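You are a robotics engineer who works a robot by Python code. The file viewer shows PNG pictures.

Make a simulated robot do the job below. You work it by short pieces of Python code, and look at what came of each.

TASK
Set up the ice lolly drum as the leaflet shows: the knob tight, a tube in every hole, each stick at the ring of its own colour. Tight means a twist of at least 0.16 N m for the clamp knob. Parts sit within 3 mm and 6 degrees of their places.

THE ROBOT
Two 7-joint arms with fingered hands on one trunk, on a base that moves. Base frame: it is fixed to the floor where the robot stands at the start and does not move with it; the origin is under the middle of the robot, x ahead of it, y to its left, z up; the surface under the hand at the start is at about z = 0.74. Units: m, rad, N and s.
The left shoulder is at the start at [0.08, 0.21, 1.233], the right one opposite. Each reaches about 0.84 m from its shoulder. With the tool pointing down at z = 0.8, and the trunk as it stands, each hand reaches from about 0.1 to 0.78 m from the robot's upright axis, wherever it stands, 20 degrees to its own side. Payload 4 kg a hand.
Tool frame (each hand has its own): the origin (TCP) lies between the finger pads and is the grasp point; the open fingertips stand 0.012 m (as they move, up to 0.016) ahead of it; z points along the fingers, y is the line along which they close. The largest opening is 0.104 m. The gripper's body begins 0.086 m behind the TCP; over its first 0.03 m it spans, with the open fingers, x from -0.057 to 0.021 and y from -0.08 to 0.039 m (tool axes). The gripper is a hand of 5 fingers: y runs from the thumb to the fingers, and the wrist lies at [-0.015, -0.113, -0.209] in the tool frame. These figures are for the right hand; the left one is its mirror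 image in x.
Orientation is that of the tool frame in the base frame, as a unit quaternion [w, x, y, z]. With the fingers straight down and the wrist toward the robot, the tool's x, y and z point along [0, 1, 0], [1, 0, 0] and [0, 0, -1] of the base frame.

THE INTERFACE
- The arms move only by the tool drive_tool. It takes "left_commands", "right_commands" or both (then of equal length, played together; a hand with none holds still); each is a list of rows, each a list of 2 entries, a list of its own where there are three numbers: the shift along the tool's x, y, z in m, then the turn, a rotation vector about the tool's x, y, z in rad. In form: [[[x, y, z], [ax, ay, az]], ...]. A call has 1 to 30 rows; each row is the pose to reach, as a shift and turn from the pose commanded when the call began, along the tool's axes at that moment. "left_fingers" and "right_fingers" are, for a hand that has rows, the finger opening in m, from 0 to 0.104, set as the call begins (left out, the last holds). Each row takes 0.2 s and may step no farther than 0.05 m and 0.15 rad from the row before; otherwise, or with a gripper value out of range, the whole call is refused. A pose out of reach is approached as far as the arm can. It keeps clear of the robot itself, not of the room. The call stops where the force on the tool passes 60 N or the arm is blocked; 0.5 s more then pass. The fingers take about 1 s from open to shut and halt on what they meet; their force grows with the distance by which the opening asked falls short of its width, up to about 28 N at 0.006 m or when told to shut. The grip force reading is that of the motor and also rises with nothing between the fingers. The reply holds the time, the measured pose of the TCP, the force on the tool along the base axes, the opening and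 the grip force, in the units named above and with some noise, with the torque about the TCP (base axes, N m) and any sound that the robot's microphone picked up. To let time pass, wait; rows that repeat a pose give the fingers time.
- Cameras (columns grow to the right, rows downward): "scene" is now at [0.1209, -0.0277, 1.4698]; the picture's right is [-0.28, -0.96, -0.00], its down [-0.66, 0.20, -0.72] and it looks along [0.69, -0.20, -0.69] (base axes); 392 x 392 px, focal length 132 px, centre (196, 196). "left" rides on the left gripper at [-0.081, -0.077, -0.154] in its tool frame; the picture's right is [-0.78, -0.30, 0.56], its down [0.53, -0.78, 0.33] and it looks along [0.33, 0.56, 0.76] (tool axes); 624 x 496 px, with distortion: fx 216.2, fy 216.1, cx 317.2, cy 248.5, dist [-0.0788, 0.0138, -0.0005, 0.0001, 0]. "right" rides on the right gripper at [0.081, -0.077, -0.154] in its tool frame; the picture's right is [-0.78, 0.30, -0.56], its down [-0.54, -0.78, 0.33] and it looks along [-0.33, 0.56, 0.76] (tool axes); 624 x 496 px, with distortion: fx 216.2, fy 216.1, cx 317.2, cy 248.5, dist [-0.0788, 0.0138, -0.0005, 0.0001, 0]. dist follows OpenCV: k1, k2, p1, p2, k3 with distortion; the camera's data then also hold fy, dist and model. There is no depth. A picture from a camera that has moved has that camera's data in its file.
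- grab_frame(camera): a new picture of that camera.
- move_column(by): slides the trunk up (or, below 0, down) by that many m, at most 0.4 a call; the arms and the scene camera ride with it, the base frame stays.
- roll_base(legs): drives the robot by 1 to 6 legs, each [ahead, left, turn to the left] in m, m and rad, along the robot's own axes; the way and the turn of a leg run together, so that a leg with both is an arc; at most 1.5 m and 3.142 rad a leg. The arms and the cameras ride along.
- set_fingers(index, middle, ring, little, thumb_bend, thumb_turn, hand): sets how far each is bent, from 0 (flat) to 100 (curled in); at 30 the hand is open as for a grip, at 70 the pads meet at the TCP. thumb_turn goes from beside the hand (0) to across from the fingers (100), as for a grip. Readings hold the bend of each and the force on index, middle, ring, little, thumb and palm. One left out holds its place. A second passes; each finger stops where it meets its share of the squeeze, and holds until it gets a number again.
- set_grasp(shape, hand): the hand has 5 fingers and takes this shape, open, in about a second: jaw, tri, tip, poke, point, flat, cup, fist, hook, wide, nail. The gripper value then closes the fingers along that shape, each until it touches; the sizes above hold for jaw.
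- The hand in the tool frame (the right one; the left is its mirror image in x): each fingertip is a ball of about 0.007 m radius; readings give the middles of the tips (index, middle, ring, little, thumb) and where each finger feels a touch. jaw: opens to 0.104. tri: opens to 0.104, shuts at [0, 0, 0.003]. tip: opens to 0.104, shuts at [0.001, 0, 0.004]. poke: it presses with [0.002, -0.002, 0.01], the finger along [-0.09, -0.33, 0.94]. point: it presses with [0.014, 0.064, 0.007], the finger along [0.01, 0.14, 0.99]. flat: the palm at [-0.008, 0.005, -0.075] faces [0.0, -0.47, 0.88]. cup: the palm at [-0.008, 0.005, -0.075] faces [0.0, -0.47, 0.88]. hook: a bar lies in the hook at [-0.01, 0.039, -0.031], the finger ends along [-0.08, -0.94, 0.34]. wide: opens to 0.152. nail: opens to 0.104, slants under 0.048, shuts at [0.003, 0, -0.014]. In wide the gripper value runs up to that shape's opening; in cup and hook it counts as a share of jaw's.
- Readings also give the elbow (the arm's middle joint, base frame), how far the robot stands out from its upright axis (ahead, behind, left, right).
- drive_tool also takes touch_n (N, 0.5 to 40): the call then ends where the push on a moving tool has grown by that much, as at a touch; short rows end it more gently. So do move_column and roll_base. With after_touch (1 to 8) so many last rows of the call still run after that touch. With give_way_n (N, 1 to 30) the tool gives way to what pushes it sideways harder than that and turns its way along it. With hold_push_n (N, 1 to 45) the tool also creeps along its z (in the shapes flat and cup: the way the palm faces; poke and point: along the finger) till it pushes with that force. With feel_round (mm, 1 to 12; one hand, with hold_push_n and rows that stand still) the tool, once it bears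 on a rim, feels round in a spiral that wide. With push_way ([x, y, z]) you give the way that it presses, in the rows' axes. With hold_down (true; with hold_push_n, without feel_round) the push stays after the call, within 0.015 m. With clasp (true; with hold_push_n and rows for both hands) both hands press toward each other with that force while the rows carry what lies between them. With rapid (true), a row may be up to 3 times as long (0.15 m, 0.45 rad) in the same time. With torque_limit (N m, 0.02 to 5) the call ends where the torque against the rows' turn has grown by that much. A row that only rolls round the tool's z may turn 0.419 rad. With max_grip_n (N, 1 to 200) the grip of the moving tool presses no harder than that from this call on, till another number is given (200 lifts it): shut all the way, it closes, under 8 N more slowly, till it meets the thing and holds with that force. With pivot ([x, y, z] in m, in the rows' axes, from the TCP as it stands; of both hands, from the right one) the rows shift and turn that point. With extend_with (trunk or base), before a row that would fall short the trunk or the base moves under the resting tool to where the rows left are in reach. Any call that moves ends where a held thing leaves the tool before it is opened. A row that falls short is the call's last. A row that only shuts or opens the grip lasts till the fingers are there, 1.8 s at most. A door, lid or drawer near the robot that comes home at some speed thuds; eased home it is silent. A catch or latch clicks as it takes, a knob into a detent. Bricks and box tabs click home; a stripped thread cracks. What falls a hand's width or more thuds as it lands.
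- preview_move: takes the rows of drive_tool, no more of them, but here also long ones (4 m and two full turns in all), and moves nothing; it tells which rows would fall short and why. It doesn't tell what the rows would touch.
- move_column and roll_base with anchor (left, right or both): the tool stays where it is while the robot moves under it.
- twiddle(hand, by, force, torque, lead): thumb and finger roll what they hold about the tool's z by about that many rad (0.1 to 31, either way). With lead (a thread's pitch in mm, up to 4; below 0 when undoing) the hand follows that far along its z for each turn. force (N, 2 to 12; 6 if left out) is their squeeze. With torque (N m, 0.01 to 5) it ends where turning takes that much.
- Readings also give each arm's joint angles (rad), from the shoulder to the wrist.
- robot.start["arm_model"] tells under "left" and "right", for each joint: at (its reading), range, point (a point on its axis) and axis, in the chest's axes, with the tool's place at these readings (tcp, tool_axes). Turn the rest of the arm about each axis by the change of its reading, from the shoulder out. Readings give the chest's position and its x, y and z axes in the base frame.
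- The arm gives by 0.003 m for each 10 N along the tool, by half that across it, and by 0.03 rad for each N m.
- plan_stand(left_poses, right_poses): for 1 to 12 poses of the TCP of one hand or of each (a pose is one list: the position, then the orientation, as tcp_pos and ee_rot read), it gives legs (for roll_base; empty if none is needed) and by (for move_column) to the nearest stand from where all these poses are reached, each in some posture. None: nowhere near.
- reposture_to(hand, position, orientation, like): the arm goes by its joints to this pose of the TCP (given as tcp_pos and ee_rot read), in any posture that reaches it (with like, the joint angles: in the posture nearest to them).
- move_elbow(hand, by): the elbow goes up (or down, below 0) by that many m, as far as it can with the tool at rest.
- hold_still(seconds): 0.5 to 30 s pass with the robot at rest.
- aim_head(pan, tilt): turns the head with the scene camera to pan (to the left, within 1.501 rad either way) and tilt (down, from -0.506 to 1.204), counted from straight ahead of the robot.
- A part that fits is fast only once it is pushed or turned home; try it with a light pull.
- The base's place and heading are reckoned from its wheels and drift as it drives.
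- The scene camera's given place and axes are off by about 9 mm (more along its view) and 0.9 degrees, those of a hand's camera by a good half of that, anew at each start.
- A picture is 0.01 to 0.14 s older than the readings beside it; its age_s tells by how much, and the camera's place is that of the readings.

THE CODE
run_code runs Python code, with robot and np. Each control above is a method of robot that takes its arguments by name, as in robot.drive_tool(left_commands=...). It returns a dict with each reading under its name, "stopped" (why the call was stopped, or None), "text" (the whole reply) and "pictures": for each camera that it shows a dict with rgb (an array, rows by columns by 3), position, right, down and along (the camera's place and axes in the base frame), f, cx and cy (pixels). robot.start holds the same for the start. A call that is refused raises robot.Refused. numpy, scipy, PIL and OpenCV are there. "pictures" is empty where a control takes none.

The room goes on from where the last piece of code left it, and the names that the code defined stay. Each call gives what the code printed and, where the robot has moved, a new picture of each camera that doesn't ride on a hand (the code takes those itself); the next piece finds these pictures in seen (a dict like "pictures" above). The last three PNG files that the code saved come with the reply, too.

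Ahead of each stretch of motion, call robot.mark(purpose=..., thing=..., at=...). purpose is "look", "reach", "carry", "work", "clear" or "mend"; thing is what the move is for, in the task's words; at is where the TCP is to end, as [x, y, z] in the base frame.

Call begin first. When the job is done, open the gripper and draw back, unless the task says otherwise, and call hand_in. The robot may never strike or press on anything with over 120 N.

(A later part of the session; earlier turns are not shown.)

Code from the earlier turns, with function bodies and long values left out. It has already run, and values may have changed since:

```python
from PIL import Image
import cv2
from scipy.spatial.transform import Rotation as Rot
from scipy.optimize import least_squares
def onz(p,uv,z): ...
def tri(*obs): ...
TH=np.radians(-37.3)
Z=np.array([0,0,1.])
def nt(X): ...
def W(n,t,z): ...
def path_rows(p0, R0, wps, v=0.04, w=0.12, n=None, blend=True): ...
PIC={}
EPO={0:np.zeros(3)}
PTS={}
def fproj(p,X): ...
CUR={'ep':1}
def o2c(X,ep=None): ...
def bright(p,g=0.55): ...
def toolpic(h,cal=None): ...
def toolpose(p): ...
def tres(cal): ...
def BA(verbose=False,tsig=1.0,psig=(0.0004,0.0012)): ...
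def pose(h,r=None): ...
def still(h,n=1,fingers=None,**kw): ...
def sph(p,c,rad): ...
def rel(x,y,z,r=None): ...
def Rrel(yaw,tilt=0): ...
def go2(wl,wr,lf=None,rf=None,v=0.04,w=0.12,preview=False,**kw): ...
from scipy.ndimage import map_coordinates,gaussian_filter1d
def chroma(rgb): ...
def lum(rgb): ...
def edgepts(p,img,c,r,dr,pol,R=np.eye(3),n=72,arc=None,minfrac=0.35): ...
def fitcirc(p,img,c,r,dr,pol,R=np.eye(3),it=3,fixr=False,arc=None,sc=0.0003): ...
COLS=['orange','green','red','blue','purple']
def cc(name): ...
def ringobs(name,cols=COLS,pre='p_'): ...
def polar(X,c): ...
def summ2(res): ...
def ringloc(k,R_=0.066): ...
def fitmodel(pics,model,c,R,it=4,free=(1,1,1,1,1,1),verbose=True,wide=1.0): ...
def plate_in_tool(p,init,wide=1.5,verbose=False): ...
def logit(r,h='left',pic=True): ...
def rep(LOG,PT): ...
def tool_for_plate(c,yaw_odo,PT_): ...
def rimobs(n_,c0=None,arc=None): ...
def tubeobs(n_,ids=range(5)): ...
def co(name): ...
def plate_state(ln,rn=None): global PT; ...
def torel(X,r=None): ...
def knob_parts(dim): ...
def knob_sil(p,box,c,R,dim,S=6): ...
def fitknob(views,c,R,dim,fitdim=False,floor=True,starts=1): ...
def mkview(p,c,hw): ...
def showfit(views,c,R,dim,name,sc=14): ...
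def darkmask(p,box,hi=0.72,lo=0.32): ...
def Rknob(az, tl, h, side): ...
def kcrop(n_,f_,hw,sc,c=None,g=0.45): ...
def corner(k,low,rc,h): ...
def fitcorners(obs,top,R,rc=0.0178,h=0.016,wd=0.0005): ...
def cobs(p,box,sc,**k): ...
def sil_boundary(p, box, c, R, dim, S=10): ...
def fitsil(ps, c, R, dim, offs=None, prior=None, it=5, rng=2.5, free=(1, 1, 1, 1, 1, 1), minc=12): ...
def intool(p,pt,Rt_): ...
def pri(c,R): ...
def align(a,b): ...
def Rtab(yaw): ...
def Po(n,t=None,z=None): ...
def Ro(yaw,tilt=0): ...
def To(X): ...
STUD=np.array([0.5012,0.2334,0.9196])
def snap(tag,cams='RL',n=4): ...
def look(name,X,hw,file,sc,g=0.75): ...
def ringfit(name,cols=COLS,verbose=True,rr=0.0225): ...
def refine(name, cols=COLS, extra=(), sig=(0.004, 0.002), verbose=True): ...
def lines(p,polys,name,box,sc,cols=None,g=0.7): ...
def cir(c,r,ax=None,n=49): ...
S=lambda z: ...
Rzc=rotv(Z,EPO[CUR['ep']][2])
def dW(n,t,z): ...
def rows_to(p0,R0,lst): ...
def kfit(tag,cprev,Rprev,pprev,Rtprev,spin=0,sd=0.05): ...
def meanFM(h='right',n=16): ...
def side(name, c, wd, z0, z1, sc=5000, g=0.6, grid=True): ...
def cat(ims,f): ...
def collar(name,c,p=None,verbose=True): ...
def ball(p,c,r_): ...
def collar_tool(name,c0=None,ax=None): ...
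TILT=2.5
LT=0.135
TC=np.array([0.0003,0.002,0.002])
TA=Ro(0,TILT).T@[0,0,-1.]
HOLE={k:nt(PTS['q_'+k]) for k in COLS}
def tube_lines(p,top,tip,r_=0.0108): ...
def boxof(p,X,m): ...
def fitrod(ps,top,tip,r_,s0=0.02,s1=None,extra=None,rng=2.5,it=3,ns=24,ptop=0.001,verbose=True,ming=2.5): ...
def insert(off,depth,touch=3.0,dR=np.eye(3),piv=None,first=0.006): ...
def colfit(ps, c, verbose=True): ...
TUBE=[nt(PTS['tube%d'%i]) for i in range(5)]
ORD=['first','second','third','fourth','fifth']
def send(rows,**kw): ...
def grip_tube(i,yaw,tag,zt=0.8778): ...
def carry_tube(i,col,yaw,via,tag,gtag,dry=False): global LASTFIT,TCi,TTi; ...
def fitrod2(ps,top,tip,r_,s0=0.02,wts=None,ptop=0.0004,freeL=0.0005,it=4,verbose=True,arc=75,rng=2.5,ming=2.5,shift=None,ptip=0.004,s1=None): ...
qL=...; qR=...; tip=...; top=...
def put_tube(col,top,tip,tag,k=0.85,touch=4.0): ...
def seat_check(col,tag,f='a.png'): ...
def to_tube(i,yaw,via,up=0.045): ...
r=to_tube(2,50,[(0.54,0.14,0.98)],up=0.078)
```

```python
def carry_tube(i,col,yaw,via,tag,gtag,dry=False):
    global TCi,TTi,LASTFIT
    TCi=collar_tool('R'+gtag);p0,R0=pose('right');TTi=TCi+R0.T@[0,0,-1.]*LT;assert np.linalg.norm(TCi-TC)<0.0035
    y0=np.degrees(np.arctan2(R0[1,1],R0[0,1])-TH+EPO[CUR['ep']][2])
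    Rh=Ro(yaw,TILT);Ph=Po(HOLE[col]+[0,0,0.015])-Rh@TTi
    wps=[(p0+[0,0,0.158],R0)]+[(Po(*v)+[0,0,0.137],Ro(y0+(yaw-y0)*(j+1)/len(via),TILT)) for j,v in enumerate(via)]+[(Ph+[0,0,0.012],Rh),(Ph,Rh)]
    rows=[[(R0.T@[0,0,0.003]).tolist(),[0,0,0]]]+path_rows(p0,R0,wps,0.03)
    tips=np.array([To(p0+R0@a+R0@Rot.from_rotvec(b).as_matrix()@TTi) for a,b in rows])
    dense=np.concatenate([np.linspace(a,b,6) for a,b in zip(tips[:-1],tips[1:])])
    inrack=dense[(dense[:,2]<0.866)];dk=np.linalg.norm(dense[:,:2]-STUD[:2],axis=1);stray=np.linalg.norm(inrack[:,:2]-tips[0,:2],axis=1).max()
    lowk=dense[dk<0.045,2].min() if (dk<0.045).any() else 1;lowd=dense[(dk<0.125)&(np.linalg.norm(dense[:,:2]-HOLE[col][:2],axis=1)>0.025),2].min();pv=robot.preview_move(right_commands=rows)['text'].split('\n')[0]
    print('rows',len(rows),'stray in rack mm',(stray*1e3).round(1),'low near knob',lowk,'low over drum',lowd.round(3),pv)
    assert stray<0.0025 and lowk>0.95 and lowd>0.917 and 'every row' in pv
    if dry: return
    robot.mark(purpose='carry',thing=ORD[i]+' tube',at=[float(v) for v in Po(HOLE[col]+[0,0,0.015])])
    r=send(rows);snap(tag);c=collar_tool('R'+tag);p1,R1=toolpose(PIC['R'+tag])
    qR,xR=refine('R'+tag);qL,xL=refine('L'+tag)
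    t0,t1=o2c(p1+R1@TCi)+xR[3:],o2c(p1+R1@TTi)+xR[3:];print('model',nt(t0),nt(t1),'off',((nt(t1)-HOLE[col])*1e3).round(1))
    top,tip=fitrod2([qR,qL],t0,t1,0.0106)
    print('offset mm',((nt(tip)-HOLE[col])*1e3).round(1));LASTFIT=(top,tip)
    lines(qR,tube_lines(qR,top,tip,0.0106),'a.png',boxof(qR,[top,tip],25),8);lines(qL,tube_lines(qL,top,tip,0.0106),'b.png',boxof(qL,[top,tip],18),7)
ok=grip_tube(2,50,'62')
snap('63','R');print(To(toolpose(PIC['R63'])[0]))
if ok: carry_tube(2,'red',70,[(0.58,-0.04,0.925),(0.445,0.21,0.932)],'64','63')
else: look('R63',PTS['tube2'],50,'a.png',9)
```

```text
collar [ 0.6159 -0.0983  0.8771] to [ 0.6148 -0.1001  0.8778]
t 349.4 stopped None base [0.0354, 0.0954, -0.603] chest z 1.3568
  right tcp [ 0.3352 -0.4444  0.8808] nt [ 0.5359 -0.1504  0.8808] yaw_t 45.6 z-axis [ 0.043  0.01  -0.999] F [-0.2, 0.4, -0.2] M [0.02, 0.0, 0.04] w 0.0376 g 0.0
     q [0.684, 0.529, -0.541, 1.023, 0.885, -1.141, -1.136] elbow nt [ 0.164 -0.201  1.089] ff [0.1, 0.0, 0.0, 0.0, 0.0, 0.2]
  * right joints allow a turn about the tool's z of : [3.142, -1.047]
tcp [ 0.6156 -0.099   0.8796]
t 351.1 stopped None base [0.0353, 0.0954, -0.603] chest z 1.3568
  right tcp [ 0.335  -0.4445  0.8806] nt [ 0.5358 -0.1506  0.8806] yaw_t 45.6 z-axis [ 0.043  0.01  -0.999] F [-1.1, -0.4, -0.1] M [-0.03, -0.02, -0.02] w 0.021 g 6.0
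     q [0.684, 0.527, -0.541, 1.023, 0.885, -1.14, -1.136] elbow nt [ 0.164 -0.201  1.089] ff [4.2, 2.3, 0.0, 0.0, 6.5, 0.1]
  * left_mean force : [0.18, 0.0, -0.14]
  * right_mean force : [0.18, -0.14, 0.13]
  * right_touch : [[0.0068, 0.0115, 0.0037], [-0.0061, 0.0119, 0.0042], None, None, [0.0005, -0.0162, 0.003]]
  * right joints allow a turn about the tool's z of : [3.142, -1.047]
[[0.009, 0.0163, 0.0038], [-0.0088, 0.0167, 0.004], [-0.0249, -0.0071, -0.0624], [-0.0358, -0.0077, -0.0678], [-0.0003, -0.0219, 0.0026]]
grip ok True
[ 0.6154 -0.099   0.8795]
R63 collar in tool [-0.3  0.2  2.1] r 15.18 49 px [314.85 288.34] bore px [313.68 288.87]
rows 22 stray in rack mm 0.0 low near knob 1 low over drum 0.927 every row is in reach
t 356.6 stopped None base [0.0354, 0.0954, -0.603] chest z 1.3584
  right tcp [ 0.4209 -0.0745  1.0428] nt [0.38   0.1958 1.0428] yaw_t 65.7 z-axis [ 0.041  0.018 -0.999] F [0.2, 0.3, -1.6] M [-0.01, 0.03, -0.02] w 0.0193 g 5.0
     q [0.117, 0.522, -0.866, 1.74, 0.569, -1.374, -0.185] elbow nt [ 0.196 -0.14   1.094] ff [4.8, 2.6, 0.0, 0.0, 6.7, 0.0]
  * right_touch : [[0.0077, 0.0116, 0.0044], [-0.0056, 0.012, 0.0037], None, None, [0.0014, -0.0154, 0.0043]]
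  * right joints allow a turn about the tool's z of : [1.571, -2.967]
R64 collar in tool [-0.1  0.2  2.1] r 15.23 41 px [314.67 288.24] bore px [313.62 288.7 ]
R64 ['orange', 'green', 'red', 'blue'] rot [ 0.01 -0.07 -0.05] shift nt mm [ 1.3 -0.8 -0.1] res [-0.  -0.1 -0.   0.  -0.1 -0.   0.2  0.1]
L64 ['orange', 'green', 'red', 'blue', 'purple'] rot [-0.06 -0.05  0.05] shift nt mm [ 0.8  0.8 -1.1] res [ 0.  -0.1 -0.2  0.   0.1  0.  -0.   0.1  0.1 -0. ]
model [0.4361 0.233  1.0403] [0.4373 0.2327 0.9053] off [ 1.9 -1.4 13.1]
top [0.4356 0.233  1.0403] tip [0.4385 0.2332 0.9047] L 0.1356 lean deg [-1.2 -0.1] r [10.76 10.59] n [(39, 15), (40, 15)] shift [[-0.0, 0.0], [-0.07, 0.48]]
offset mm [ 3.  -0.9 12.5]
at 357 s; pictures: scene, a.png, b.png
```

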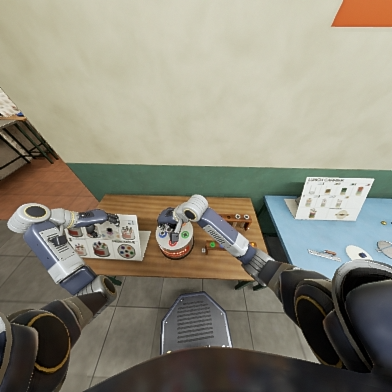

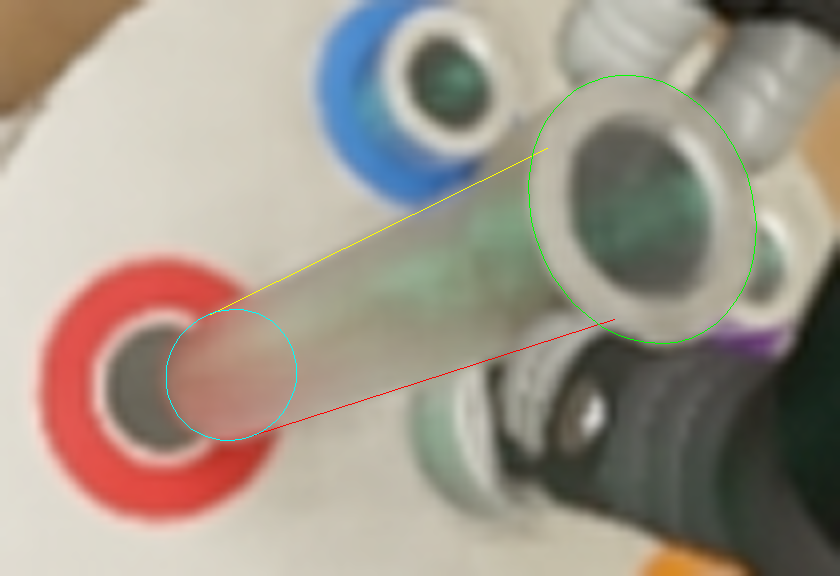

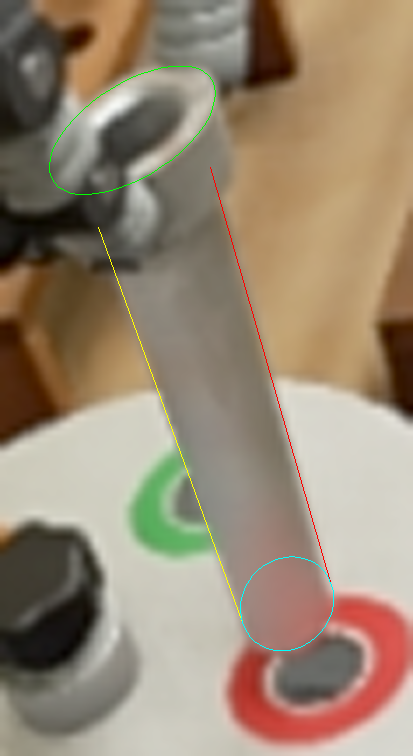

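```python
def put_tube(col,top,tip,tag,k=0.85,touch=4.0):
    a=Rzc.T@(top-tip);a/=np.linalg.norm(a);dR=align(a,Z);p0,R0=pose('right')
    off=(nt(tip)-HOLE[col])[:2]
    r=insert(off*k,top[2]-0.9048,touch,dR,TCi+R0.T@(-a)*LT)
    snap(tag);return seat_check(col,tag)
put_tube('red',*LASTFIT,'65')
```

```text
t 363.1 stopped None base [0.0354, 0.0954, -0.603] chest z 1.3585
  right tcp [ 0.4215 -0.0743  0.9061] nt [0.3803 0.1963 0.9061] yaw_t 65.7 z-axis [ 0.027  0.026 -0.999] F [0.7, 0.3, 2.1] M [0.02, 0.03, 0.01] w 0.0199 g 8.1
     q [0.159, 0.316, -0.899, 1.452, 0.522, -1.018, -0.426] elbow nt [ 0.14  -0.136  1.075] ff [5.2, 2.8, 0.0, 0.1, 7.6, 0.1]
  * right_touch : [[0.0077, 0.0123, 0.0051], [-0.0061, 0.0114, 0.0028], None, None, [0.0011, -0.0167, 0.0036]]
  * right joints allow a turn about the tool's z of : [3.316, -2.269]
tcp [0.4354 0.2348 0.9061] rows 16
at 363 s; pictures: scene, a.png
```

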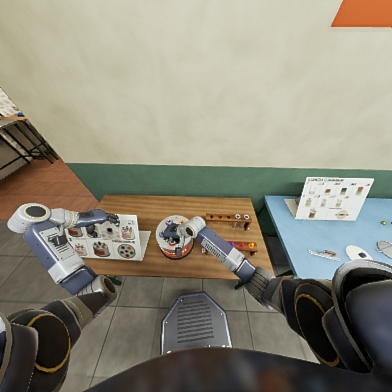

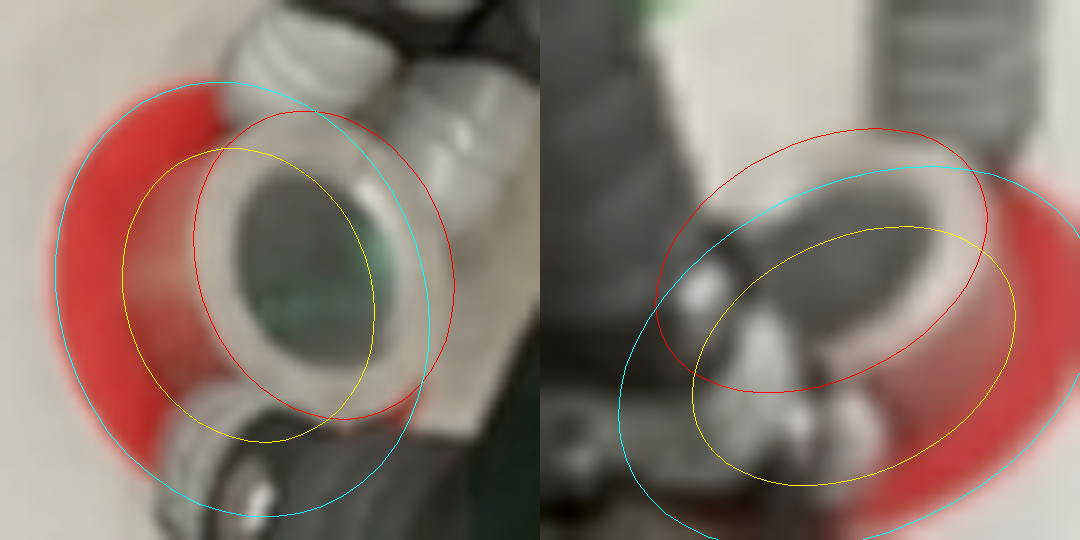

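```python
r=to_tube(3,35,[(0.47,0.12,0.975)],up=0.07)
snap('66');look('L66',W(*STUD),55,'c.png',8)
ok=grip_tube(3,35,'66',zt=0.8772)
snap('67','R');print(To(toolpose(PIC['R67'])[0]))
if ok: carry_tube(3,'orange',45,[(0.605,-0.09,0.922),(0.558,0.17,0.93)],'68','67')
else: look('R67',PTS['tube3'],50,'a.png',9)
```

```text
lowest TCP near the knob 1
t 368.7 stopped None base [0.0354, 0.0954, -0.603] chest z 1.358
  right tcp [ 0.2965 -0.4842  0.9005] nt [ 0.5293 -0.2055  0.9005] yaw_t 31.0 z-axis [ 0.04  -0.002 -0.999] F [-0.8, 0.5, -0.5] M [0.02, 0.02, -0.02] w 0.0387 g 0.0
     q [0.791, 0.471, -0.496, 1.162, 0.759, -1.14, -0.946] elbow nt [ 0.142 -0.201  1.082] ff [0.0, 0.1, 0.0, 0.0, 0.0, 0.0]
  * right joints allow a turn about the tool's z of : [2.967, -1.222]
L66 (np.int64(315), np.int64(99), np.int64(425), np.int64(209)) 8
collar [ 0.6158 -0.1535  0.8771] to [ 0.6142 -0.1549  0.8772]
t 370.8 stopped stopped in row 6 (right hand): the force on the tool changed by as much as was asked; the commanded pose now lies on the row's line, as far along as the tool got base [0.0354, 0.0954, -0.603] chest z 1.3579
  right tcp [ 0.2989 -0.4867  0.8806] nt [ 0.5327 -0.206   0.8806] yaw_t 30.4 z-axis [ 0.045 -0.006 -0.999] F [-0.5, 0.0, -0.4] M [-0.01, 0.01, -0.03] w 0.0387 g 0.1
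     q [0.775, 0.466, -0.489, 1.094, 0.777, -1.072, -0.988] elbow nt [ 0.142 -0.2    1.082] ff [0.0, 0.0, 0.1, 0.0, 0.0, 0.1]
  * right joints allow a turn about the tool's z of : [2.793, -1.047]
  * stopped in row 6 (right hand) : the force on the tool changed by as much as was asked; the commanded pose now lies on the row's line, as far along as the tool got
tcp [ 0.6154 -0.156   0.8781]
t 372.9 stopped None base [0.0354, 0.0954, -0.603] chest z 1.358
  right tcp [ 0.299  -0.4867  0.8809] nt [ 0.5328 -0.206   0.8809] yaw_t 30.5 z-axis [ 0.046 -0.007 -0.999] F [0.7, -0.9, 0.7] M [0.0, -0.03, 0.04] w 0.0214 g 6.0
     q [0.775, 0.466, -0.489, 1.094, 0.777, -1.072, -0.988] elbow nt [ 0.142 -0.2    1.082] ff [3.5, 2.8, 0.0, 0.0, 5.7, 0.0]
  * left_mean force : [0.08, 0.09, 0.19]
  * right_mean force : [0.06, 0.01, 0.09]
  * right_touch : [[0.0066, 0.0138, 0.0041], [-0.0062, 0.0126, 0.004], None, None, [-0.0004, -0.015, 0.0039]]
  * right joints allow a turn about the tool's z of : [2.793, -1.047]
[[0.0089, 0.019, 0.0038], [-0.0087, 0.0162, 0.0041], [-0.025, -0.0067, -0.0634], [-0.0358, -0.0072, -0.0683], [0.0002, -0.0208, 0.0028]]
grip ok True
[ 0.6156 -0.156   0.8785]
R67 collar in tool [1.5 1.6 2.2] r 15.13 46 px [313.78 286.01] bore px [312.71 286.63]
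rows 21 stray in rack mm 0.9 low near knob 1 low over drum 0.926 every row is in reach
t 378.1 stopped None base [0.0354, 0.0954, -0.603] chest z 1.3585
  right tcp [ 0.4846 -0.1838  1.0456] nt [0.4969 0.1475 1.0456] yaw_t 40.8 z-axis [ 0.041  0.003 -0.999] F [0.0, 0.8, -0.2] M [-0.01, -0.01, 0.0] w 0.0211 g 7.4
     q [0.105, 0.641, -0.726, 1.534, 0.417, -1.314, 0.049] elbow nt [ 0.228 -0.134  1.11 ] ff [4.0, 3.0, 0.0, 0.1, 6.8, 0.0]
  * right_touch : [[0.008, 0.0131, 0.0042], [-0.0063, 0.0126, 0.0034], None, None, [0.0007, -0.0146, 0.0033]]
  * right joints allow a turn about the tool's z of : [2.793, -2.094]
R68 collar in tool [2.2 1.6 2.2] r 15.21 41 px [313.11 285.59] bore px [312.02 286.04]
R68 ['orange', 'green', 'red', 'blue', 'purple'] rot [-0.06  0.02 -0.03] shift nt mm [ 0.5 -0.4 -0.6] res [ 0.  -0.  -0.   0.   0.  -0.1 -0.1  0.   0.   0. ]
L68 ['orange', 'green', 'red', 'blue', 'purple'] rot [-0.   -0.1  -0.02] shift nt mm [ 0.2  2.5 -0.1] res [-0.1  0.   0.  -0.   0.1  0.1 -0.1  0.   0.  -0.1]
model [0.5543 0.1964 1.0419] [0.5533 0.1962 0.9069] off [-1.2  2.4 14.7]
top [0.5541 0.1964 1.0419] tip [0.5558 0.1952 0.9067] L 0.1352 lean deg [-0.7  0.5] r [10.76 10.63] n [(39, 15), (40, 15)] shift [[-0.0, 0.0], [0.13, 0.3]]
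offset mm [ 1.3  1.4 14.4]
at 378 s; pictures: scene, c.png, a.png, b.png
```

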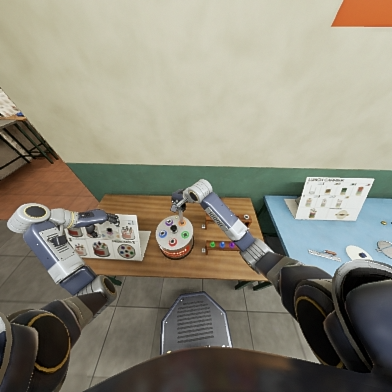

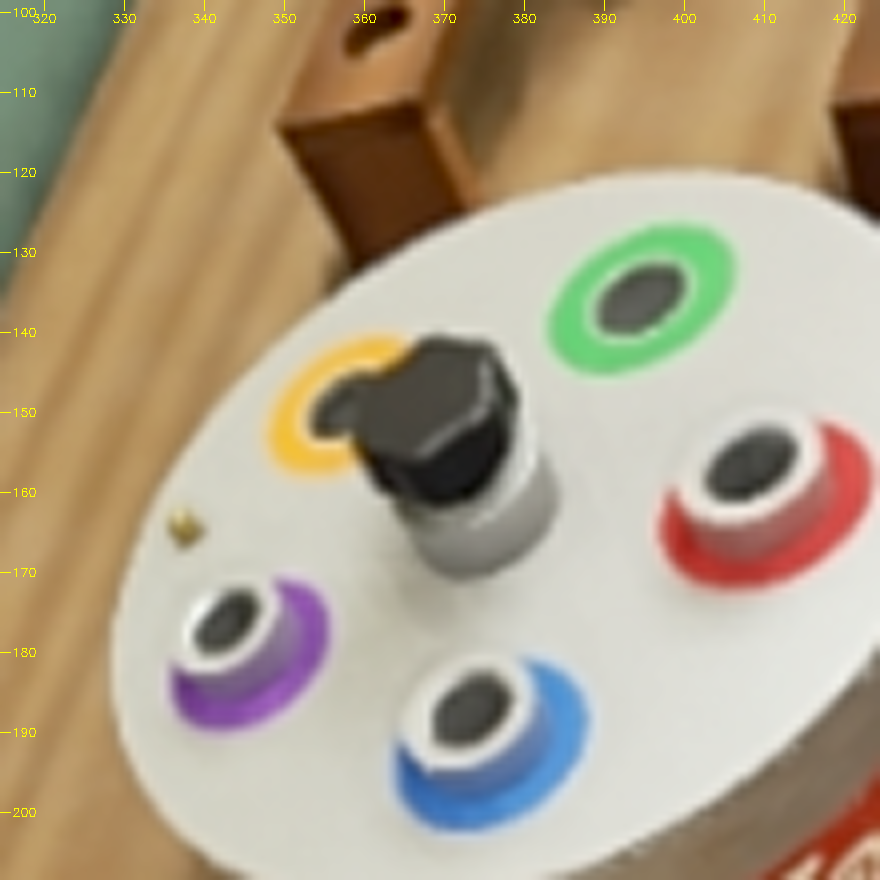

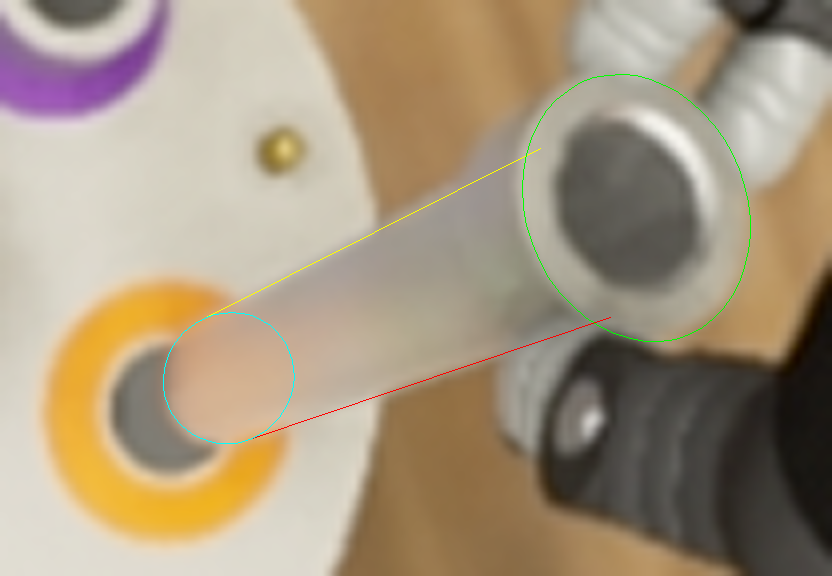

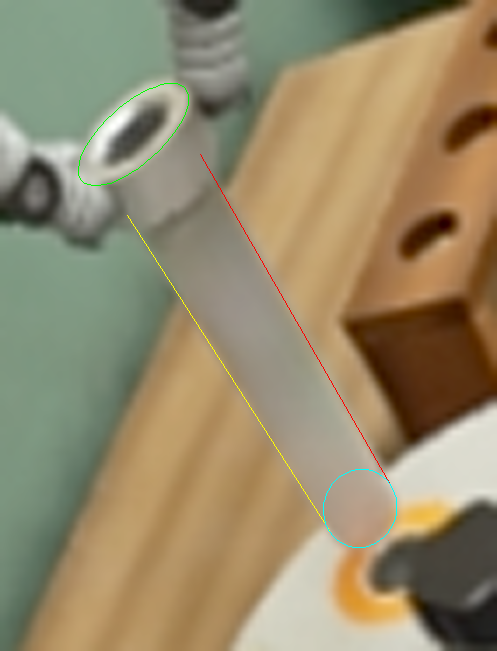

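```python
put_tube('orange',*LASTFIT,'69')
```

```text
t 384.4 stopped None base [0.0354, 0.0954, -0.603] chest z 1.3585
  right tcp [ 0.4832 -0.1871  0.908 ] nt [0.4978 0.144  0.908 ] yaw_t 40.8 z-axis [ 0.04   0.017 -0.999] F [0.2, 1.0, 1.8] M [0.03, 0.02, 0.02] w 0.0212 g 8.4
     q [0.113, 0.459, -0.745, 1.258, 0.375, -0.922, -0.091] elbow nt [ 0.178 -0.133  1.084] ff [5.1, 3.7, 0.1, 0.1, 7.7, 0.0]
  * right_touch : [[0.0068, 0.0138, 0.0031], [-0.0063, 0.0119, 0.0047], None, None, [0.0003, -0.0146, 0.0031]]
  * right joints allow a turn about the tool's z of : [2.269, -1.571]
tcp [0.5545 0.1906 0.907 ] rows 16
at 384 s; pictures: scene, a.png
```

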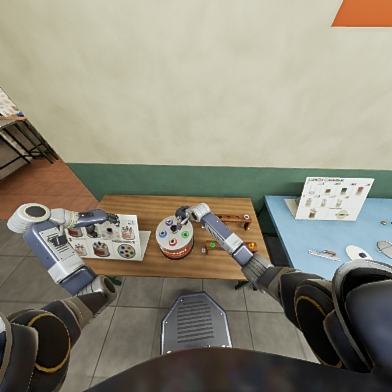

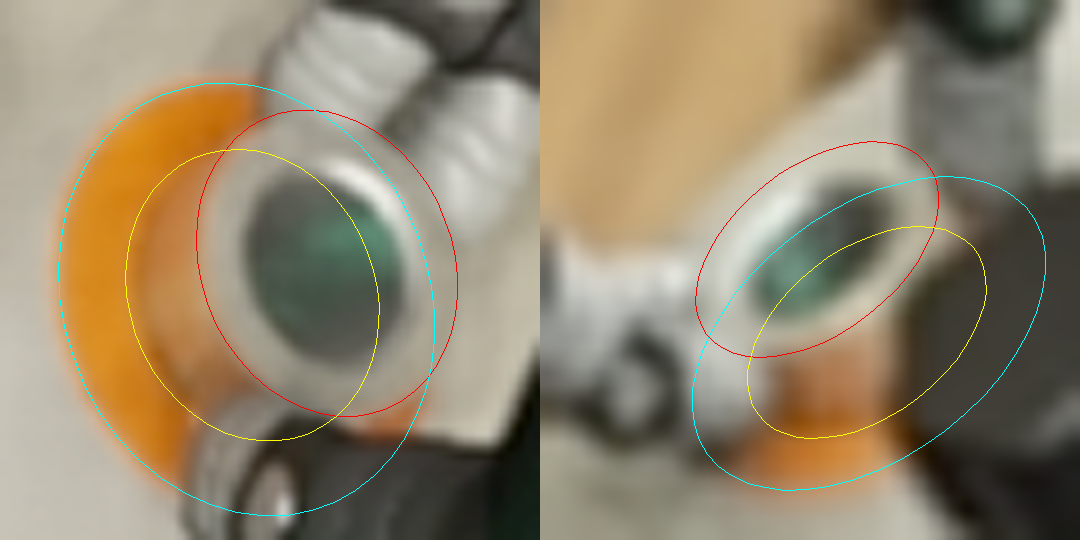

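```python
r=to_tube(4,20,[(0.58,0.08,0.965)],up=0.055)
snap('70');look('L70',W(*STUD),55,'c.png',8)
ok=grip_tube(4,20,'70',zt=0.8772)
snap('71','R');print(To(toolpose(PIC['R71'])[0]))
if ok: carry_tube(4,'green',8,[(0.59,-0.14,0.922),(0.488,0.148,0.93)],'72','71')
else: look('R71',PTS['tube4'],50,'a.png',9)
```

```text
lowest TCP near the knob 1
t 389.6 stopped None base [0.0353, 0.0954, -0.603] chest z 1.3575
  right tcp [ 0.2615 -0.5245  0.8994] nt [ 0.5259 -0.2588  0.8994] yaw_t 16.0 z-axis [ 0.042 -0.012 -0.999] F [-0.5, 0.5, 0.0] M [-0.01, 0.01, 0.03] w 0.0372 g 0.1
     q [0.843, 0.443, -0.438, 1.183, 0.653, -1.066, -0.784] elbow nt [ 0.131 -0.197  1.081] ff [0.0, 0.0, 0.0, 0.0, 0.0, 0.0]
  * right joints allow a turn about the tool's z of : [2.793, -1.222]
L70 (np.int64(315), np.int64(100), np.int64(425), np.int64(210)) 8
collar [ 0.6145 -0.2087  0.8775] to [ 0.6127 -0.2097  0.8772]
t 391.2 stopped None base [0.0354, 0.0954, -0.603] chest z 1.3575
  right tcp [ 0.262  -0.5261  0.8801] nt [ 0.5272 -0.2597  0.8801] yaw_t 15.7 z-axis [ 0.038 -0.017 -0.999] F [-0.3, 0.0, -0.8] M [0.04, 0.02, 0.0] w 0.0372 g 0.1
     q [0.836, 0.433, -0.436, 1.133, 0.66, -1.007, -0.819] elbow nt [ 0.13  -0.196  1.078] ff [0.0, 0.0, 0.0, 0.0, 0.0, 0.1]
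  * right joints allow a turn about the tool's z of : [2.618, -1.222]
tcp [ 0.6118 -0.21    0.8787]
t 393.1 stopped None base [0.0353, 0.0954, -0.603] chest z 1.3575
  right tcp [ 0.2619 -0.5261  0.8802] nt [ 0.5271 -0.2598  0.8802] yaw_t 15.7 z-axis [ 0.038 -0.02  -0.999] F [0.0, -0.1, -0.3] M [-0.02, 0.0, -0.01] w 0.0226 g 6.1
     q [0.836, 0.431, -0.436, 1.134, 0.66, -1.007, -0.819] elbow nt [ 0.13  -0.196  1.078] ff [4.0, 1.7, 0.1, 0.0, 5.7, 0.1]
  * left_mean force : [-0.2, -0.24, -0.23]
  * right_mean force : [-0.08, -0.06, 0.12]
  * right_touch : [[0.0083, 0.0125, 0.004], [-0.0057, 0.0125, 0.0036], None, None, [0.0009, -0.0161, 0.003]]
  * right joints allow a turn about the tool's z of : [2.618, -1.222]
[[0.0095, 0.0178, 0.0045], [-0.0086, 0.0177, 0.0041], [-0.0249, -0.0068, -0.0625], [-0.0354, -0.0064, -0.0686], [0.0002, -0.0208, 0.0033]]
grip ok True
[ 0.6118 -0.2102  0.8788]
R71 collar in tool [1.  0.9 2.1] r 15.13 50 px [313.96 287.  ] bore px [312.98 287.81]
rows 23 stray in rack mm 0.8 low near knob 1 low over drum 0.926 every row is in reach
t 398.7 stopped None base [0.0354, 0.0954, -0.603] chest z 1.3579
  right tcp [ 0.4126 -0.154   1.0441] nt [0.4215 0.1275 1.0441] yaw_t 4.0 z-axis [ 0.034 -0.025 -0.999] F [0.7, -0.5, -0.6] M [-0.01, 0.01, 0.01] w 0.0219 g 6.1
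     q [-0.019, 0.464, -0.846, 1.808, -0.171, -1.658, 0.817] elbow nt [ 0.184 -0.118  1.087] ff [4.7, 1.7, 0.1, 0.0, 5.8, 0.1]
  * right_touch : [[0.0084, 0.0131, 0.004], [-0.0058, 0.0116, 0.0039], None, None, [0.0008, -0.0156, 0.0023]]
  * right joints allow a turn about the tool's z of : [0.698, -4.014]
R72 collar in tool [0.9 0.9 2.2] r 15.21 55 px [314.06 287.07] bore px [313.41 288.11]
R72 ['orange', 'green', 'red', 'blue', 'purple'] rot [ 0.   -0.01 -0.09] shift nt mm [1.1 0.6 0.2] res [-0. -0.  0.  0. -0. -0. -0. -0.  0.  0.]
L72 ['orange', 'green', 'red', 'blue', 'purple'] rot [ 0.02 -0.11  0.07] shift nt mm [ 0.5  1.8 -0.5] res [-0.2  0.1  0.  -0.   0.   0.  -0.   0.   0.1 -0.1]
model [0.4806 0.1723 1.0413] [0.4802 0.1719 0.9063] off [-0.1  1.2 13.9]
top [0.4803 0.1723 1.0413] tip [0.4805 0.1719 0.906 ] L 0.1353 lean deg [-0.1  0.2] r [10.58 10.59] n [(40, 15), (40, 15)] shift [[0.0, 0.0], [0.03, 0.42]]
offset mm [ 0.2  1.2 13.6]
at 399 s; pictures: scene, c.png, a.png, b.png
```

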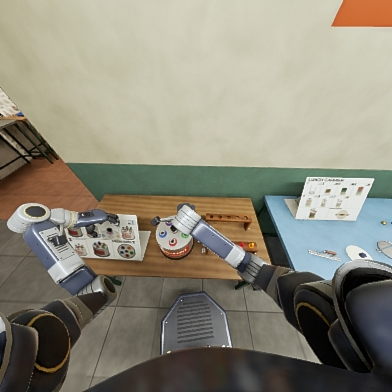

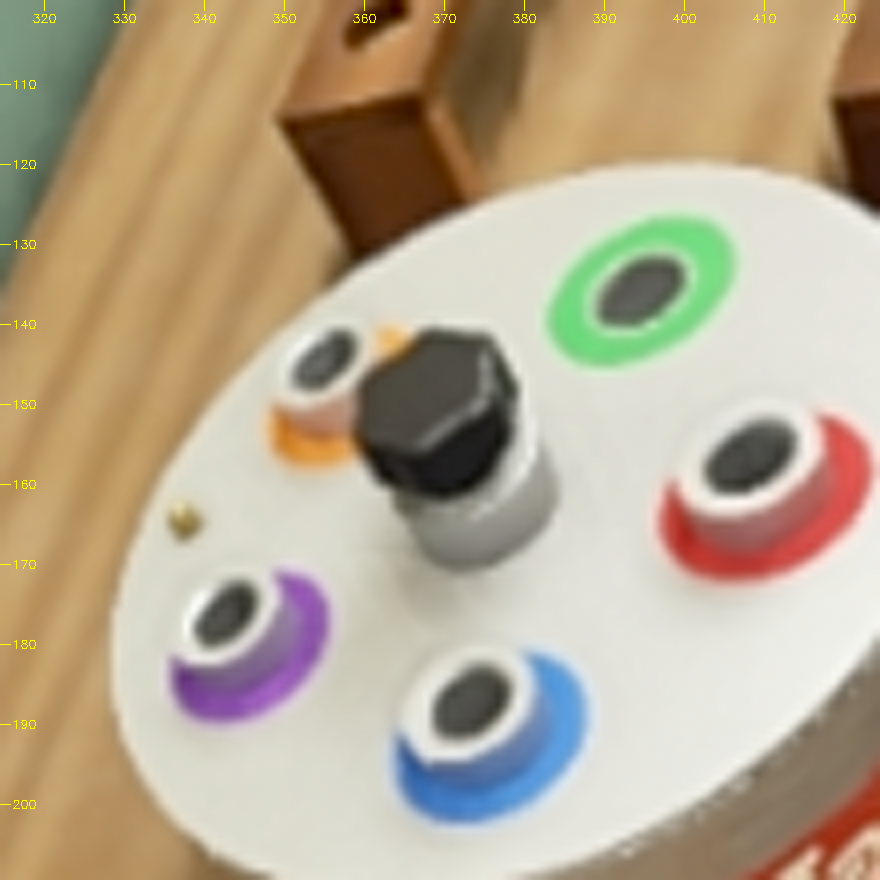

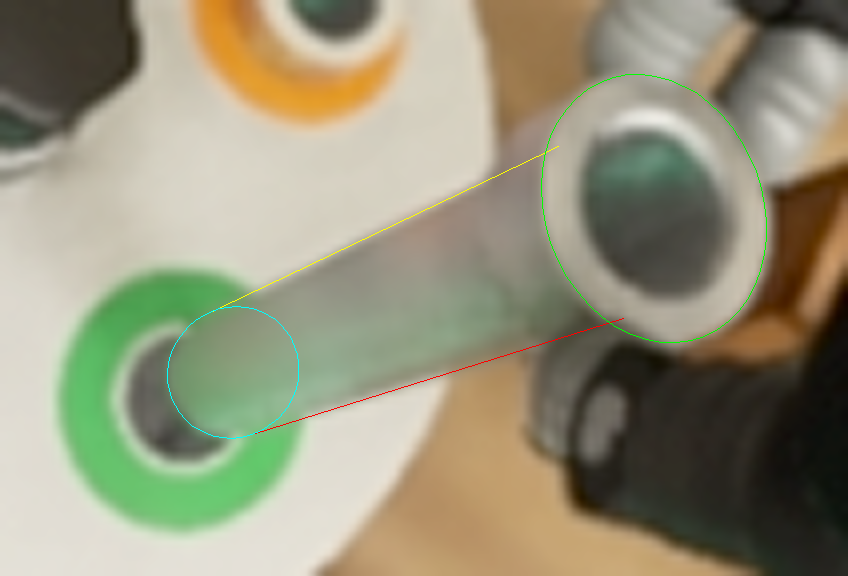

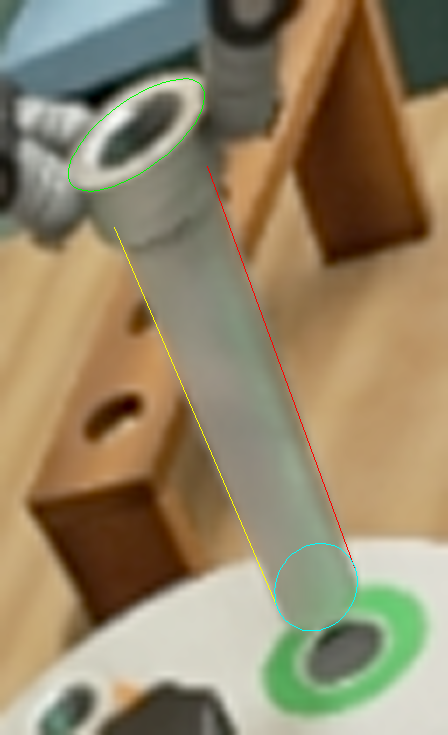

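```python
put_tube('green',*LASTFIT,'73')
SK=dict(green='sg',blue='sb',purple='sp',red='sr',orange='so')
for n in ['R50','R58','R62','R66','R70','R54','R73','R72','R65','L70','R69','R48']:
    p=cc(n);X=np.array([PTS[k] for k in SK.values()]);print(n,nt(p['position']).round(2),fproj(p,X).round().astype(int).tolist())
Image.fromarray(bright(PIC['R62'],0.7)['rgb']).resize((1248,992),Image.BICUBIC).save('b.png')
```

```text
t 405.1 stopped None base [0.0353, 0.0954, -0.603] chest z 1.358
  right tcp [ 0.4119 -0.1552  0.9073] nt [0.4217 0.1261 0.9073] yaw_t 3.9 z-axis [ 0.031 -0.024 -0.999] F [-2.0, 1.3, 0.3] M [-0.01, -0.01, 0.01] w 0.0227 g 8.0
     q [0.054, 0.227, -0.881, 1.527, -0.342, -1.21, 0.883] elbow nt [ 0.113 -0.129  1.062] ff [4.8, 1.7, 0.1, 0.1, 8.4, 0.0]
  * right_touch : [[0.0089, 0.013, 0.0041], [-0.0059, 0.0111, 0.0036], None, None, [0.0013, -0.0157, 0.003]]
  * right joints allow a turn about the tool's z of : [2.443, -3.665]
tcp [0.4816 0.1683 0.9057] rows 16
R50 [0.53 0.09 1.06] [[179, 522], [252, 534], [312, 559], [360, 567], [395, 567]]
R58 [0.51 0.   1.05] [[27, 424], [112, 489], [176, 566], [242, 625], [300, 675]]
R62 [ 0.5  -0.11  1.05] [[56, 178], [54, 255], [38, 347], [30, 469], [-15, 683]]
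R66 [ 0.5  -0.14  1.05] [[-42, 160], [0, 246], [18, 332], [57, 426], [105, 524]]
R70 [ 0.51 -0.16  1.05] [[-892, 63], [-254, 263], [-113, 360], [9, 436], [106, 501]]
R54 [0.53 0.08 1.12] [[171, 477], [229, 492], [278, 514], [319, 524], [353, 529]]
R73 [0.39 0.24 1.06] [[383, 398], [408, 416], [436, 435], [457, 448], [471, 459]]
R72 [0.38 0.24 1.19] [[316, 384], [338, 398], [361, 413], [380, 425], [396, 434]]
R65 [0.33 0.18 1.06] [[299, 628], [284, 1020], [143, 5403], [-1539, 62847], [-41952, 1296316]]
L70 [0.3  0.49 1.21] [[430, 86], [435, 69], [441, 50], [446, 34], [450, 21]]
R69 [0.44 0.19 1.06] [[249, 627], [268, 842], [304, 1893], [538, 5370], [1413, 14506]]
R48 [0.41 0.31 1.09] [[395, 427], [417, 439], [441, 455], [459, 465], [472, 473]]
at 405 s; pictures: scene, a.png, b.png
```

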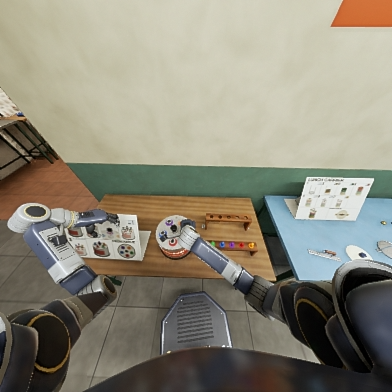

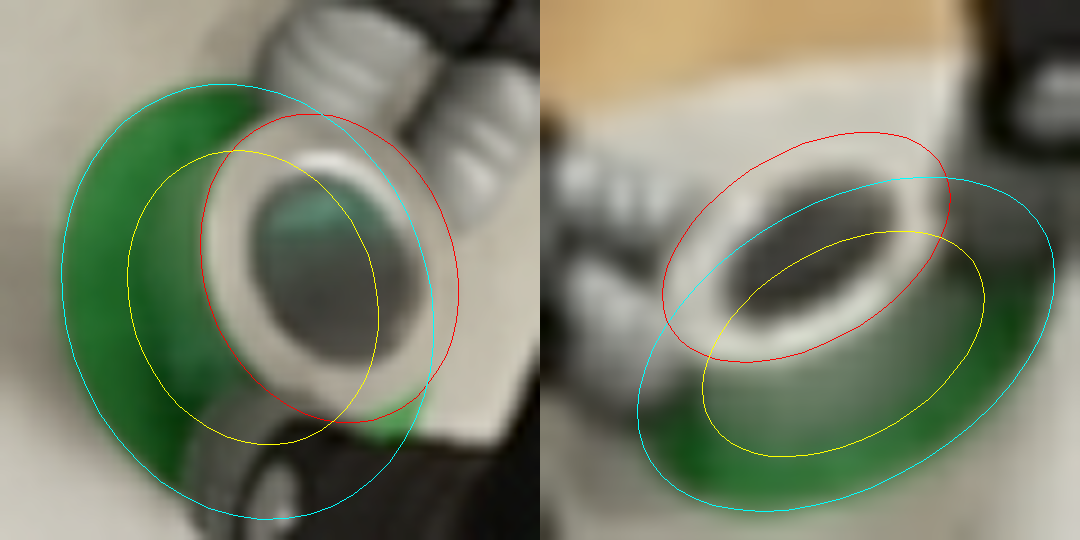

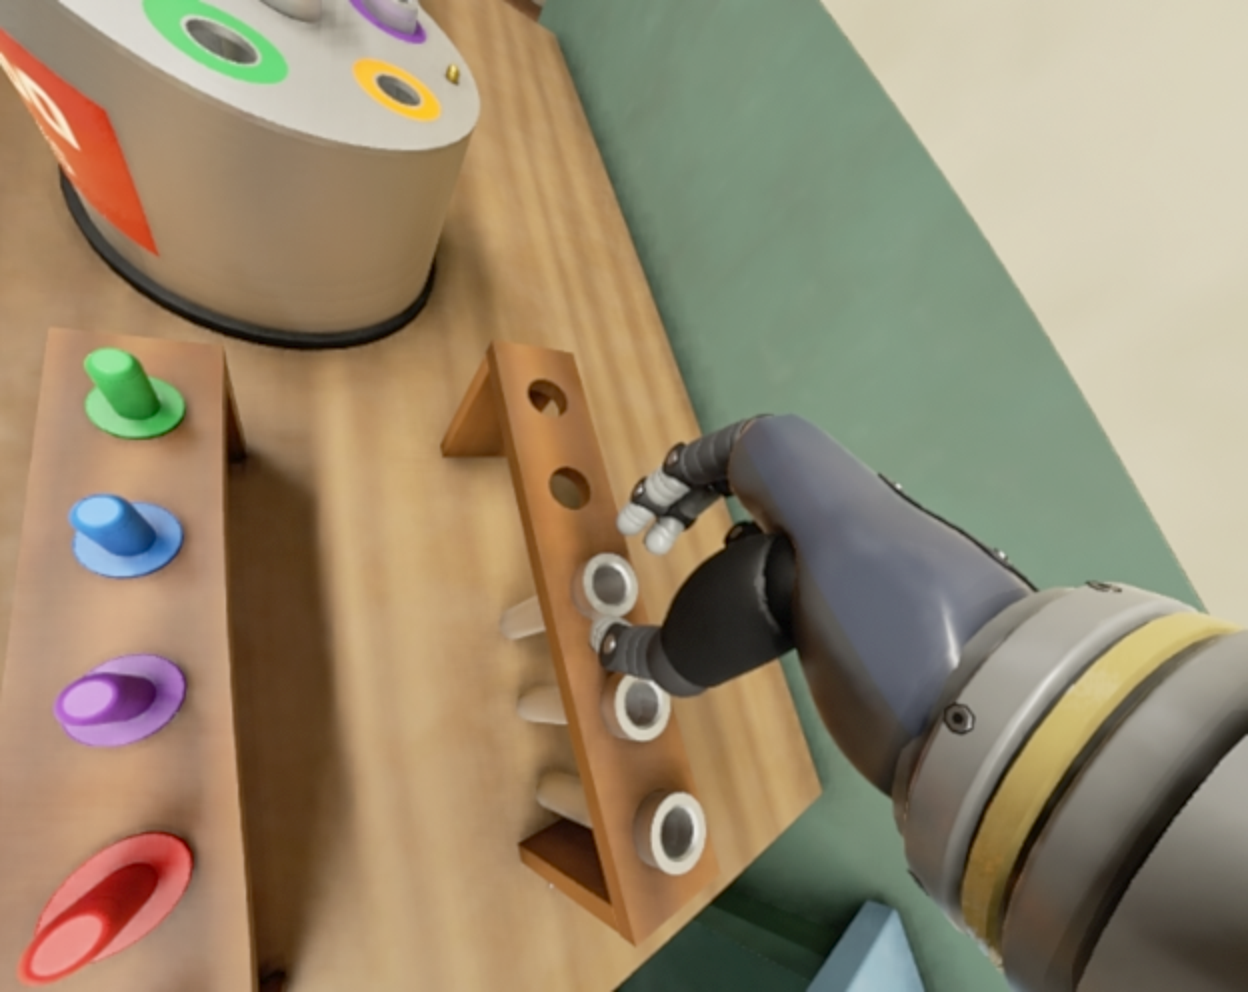

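```python
def labmask(p,ref):
    lab=cv2.cvtColor(p['rgb'],cv2.COLOR_RGB2LAB).astype(float);return -np.linalg.norm(lab[...,1:]-ref,axis=2)
def cedge(p,c,r,dr,R=np.eye(3),n=60,w=(0.35,1,1)):
    lab=cv2.cvtColor(p['rgb'],cv2.COLOR_RGB2LAB).astype(float)*w;a=np.linspace(0,2*np.pi,n,endpoint=False);rr=np.linspace(r-dr,r+dr,41);dirs=np.c_[np.cos(a),np.sin(a),0*a]@R.T
    uv=fproj(p,(c+rr[None,:,None]*dirs[:,None,:]).reshape(-1,3));ok=((uv>1)&(uv<[622,494])).all(1).reshape(n,-1).all(1)
    g=np.sqrt(sum(gaussian_filter1d(map_coordinates(lab[...,k],[uv[:,1],uv[:,0]],order=3,mode='nearest').reshape(n,-1),2,axis=1,order=1,mode='nearest')**2 for k in range(3)));j=g.argmax(1);m=g.max(1)
    ok&=(j>1)&(j<39)&(m>0.35*np.percentile(m,75));return (c+rr[j,None]*dirs)[ok]
def fitc(p,c,r,dr,R=np.eye(3),w=(0.35,1,1),rs=0.0003):
    c=np.array(c,float);r0=r
    for k in range(4):
        E=cedge(p,c,r,dr*(1 if k<2 else 0.6),R,w=w)
        if len(E)<15:return None
        q=((E-c)@R)[:,:2];s=least_squares(lambda x:np.r_[np.linalg.norm(q-x[:2],axis=1)-x[2],np.full(6,(x[2]-r0)*0.0003/rs)],[0,0,r],loss='cauchy',f_scale=0.0003);c=c+R@[s.x[0],s.x[1],0];r=s.x[2]
    return dict(c=c,r=r,n=int((np.abs(s.fun[:-6])<0.0006).sum()))
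DISC={}
for j,col in enumerate(SK):
    c=W(0.4478-0.0005*j,0.0145-0.055*j,0.837);ob_=[]
    for n in['R62','R66','R40','R48','R72','R73','R70','L70']:
        p=cc(n);u=fproj(p,c[None])[0];d=(c-p['position'])
        if not(12<u[0]<610 and 12<u[1]<485) or np.linalg.norm(d)>0.55 or d@p['along']<0.5*np.linalg.norm(d):continue
        f=fitc(p,c,0.014,0.003)
        if f and f['n']>=30: ob_.append((p,fproj(p,f['c'][None])[0]));print(col,n,nt(f['c']),round(f['r']*1e3,1),f['n'])
    X,er=tri(*ob_);print('  ->',nt(X));DISC[col]=np.mean([nt(onz(p,u,0.837)) for p,u in ob_],0)
print(DISC)
```

```text
green R62 [0.4472 0.0135 0.837 ] 14.0 50
green R40 [0.4482 0.0142 0.837 ] 14.2 60
green R48 [0.4474 0.0133 0.837 ] 14.1 48
green R72 [0.4468 0.0136 0.837 ] 14.4 45
green R73 [0.4479 0.0142 0.837 ] 14.1 45
  -> [0.4475 0.0138 0.837 ]
blue R62 [ 0.4464 -0.0412  0.837 ] 14.0 43
blue R40 [ 0.4474 -0.0408  0.837 ] 14.5 60
blue R72 [ 0.4459 -0.0404  0.837 ] 14.9 42
blue R73 [ 0.4466 -0.0384  0.837 ] 14.4 34
  -> [ 0.4467 -0.0409  0.8358]
purple R62 [ 0.4456 -0.0961  0.837 ] 14.0 54
purple R66 [ 0.4454 -0.0959  0.837 ] 14.1 50
purple R40 [ 0.4468 -0.0957  0.837 ] 14.3 49
purple R72 [ 0.4451 -0.0955  0.837 ] 14.3 36
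purple R73 [ 0.4466 -0.0956  0.837 ] 14.2 32
  -> [ 0.4459 -0.0958  0.8369]
red R62 [ 0.4449 -0.1512  0.837 ] 14.1 51
red R66 [ 0.4445 -0.1511  0.837 ] 14.1 55
red R40 [ 0.4459 -0.1499  0.837 ] 14.3 37
red R70 [ 0.4454 -0.1513  0.837 ] 14.1 52
  -> [ 0.4451 -0.151   0.8366]
orange R40 [ 0.4455 -0.2062  0.837 ] 14.0 51
orange R73 [ 0.4463 -0.2056  0.837 ] 15.2 31
orange R70 [ 0.4448 -0.206   0.837 ] 13.8 39
  -> [ 0.4456 -0.2058  0.8373]
{'green': array([0.4475, 0.0137, 0.837 ]), 'blue': array([ 0.4466, -0.0402,  0.837 ]), 'purple': array([ 0.4459, -0.0958,  0.837 ]), 'red': array([ 0.4452, -0.1509,  0.837 ]), 'orange': array([ 0.4455, -0.206 ,  0.837 ])}
at 405 s; pictures: none, as the robot has not moved
```

```python
DISC={c:np.array([0.4475-0.00078*j,0.0138-0.05495*j,0.837]) for j,c in enumerate(SK)}
SC=np.array([0.0003,0.0022,0.0]);ZS=0.8575
def yaw_of(R0): return np.degrees(np.arctan2(R0[1,1],R0[0,1])-TH+EPO[CUR['ep']][2])
def to_stick(col,yaw,via,up=0.05,obst=()):
    p0,R0=pose('right');Rg=Ro(yaw,TILT);Pg=Po(DISC[col][0],DISC[col][1],ZS)-Rg@SC;y0=yaw_of(R0)
    wps=[(p0+[0,0,up],R0)]+[(Po(*v),Ro(y0+(yaw-y0)*(j+1)/(len(via)+1),TILT)) for j,v in enumerate(via)]+[(Pg+[0,0,0.06],Rg),(Pg+[0,0,0.03],Rg)]
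    rows=[[[0,0,0],[0,0,0]],[[0,0,-0.002],[0,0,0]]]+path_rows(p0,R0,wps,0.04)
    P_=np.array([To(p0+R0@a) for a,b in rows]);dense=np.concatenate([np.linspace(a,b,6) for a,b in zip(P_[:-1],P_[1:])])
    for o,zt in [(STUD,0.935)]+[(HOLE[k],0.94) for k in obst]:
        dk=np.linalg.norm(dense[:,:2]-o[:2],axis=1);low=dense[dk<0.055,2].min() if (dk<0.055).any() else 1;assert low>zt+0.022,(o,low)
    dk=np.linalg.norm(dense[:,:2]-STUD[:2],axis=1);far=np.linalg.norm(dense[:,:2]-P_[0,:2],axis=1)>0.008;print('low over drum',dense[(dk<0.15)&far,2].min().round(3),robot.preview_move(right_commands=rows)['text'].split('\n')[0]);assert dense[(dk<0.15)&far,2].min()>0.928
    robot.mark(purpose='reach',thing=col+' stick',at=[float(v) for v in Pg])
    return send(rows,right_fingers=0.036)
r=to_stick('blue',20,[(0.46,0.06,0.955)])
snap('74');p=cc('R74');f=fitc(p,W(*DISC['blue']),0.014,0.003);g=fitc(p,W(*DISC['blue'])+[0,0,0.0295],0.0062,0.002,w=(1,0.3,0.3))
print(nt(f['c']),f['r'],f['n'],nt(g['c']),g['r'],g['n'],DISC['blue'],To(toolpose(PIC['R74'])[0]),r['right_fingertips'])
look('R74',W(*DISC['blue'])+[0,0,0.03],60,'a.png',8);look('L74',W(*STUD),55,'b.png',8)
```

```text
low over drum 0.944 every row is in reach
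t 409.0 stopped None base [0.0354, 0.0954, -0.603] chest z 1.358
  right tcp [ 0.2452 -0.2878  0.8882] nt [ 0.3695 -0.0803  0.8882] yaw_t 15.4 z-axis [ 0.046 -0.007 -0.999] F [-0.1, 0.4, -0.4] M [0.0, 0.02, 0.0] w 0.0361 g 0.0
     q [0.503, -0.302, -0.264, 1.843, 0.293, -0.949, -0.588] elbow nt [-0.036 -0.07   1.078] ff [0.0, 0.0, 0.0, 0.1, 0.0, 0.0]
  * right joints allow a turn about the tool's z of : [2.094, -3.84]
[ 0.4454 -0.0402  0.837 ] 0.014554961181942744 47 [ 0.445  -0.0409  0.8665] 0.0053813000422918535 42 [ 0.4467 -0.0411  0.837 ] [ 0.444  -0.0423  0.886 ] [[0.0083, 0.0249, 0.0038], [-0.0093, 0.0253, 0.0039], [-0.0252, -0.007, -0.0545], [-0.0357, -0.0087, -0.062], [0.0004, -0.0273, 0.0033]]
R74 (np.int64(245), np.int64(230), np.int64(365), np.int64(350)) 8
L74 (np.int64(315), np.int64(100), np.int64(425), np.int64(210)) 8
at 409 s; pictures: scene, a.png, b.png
```

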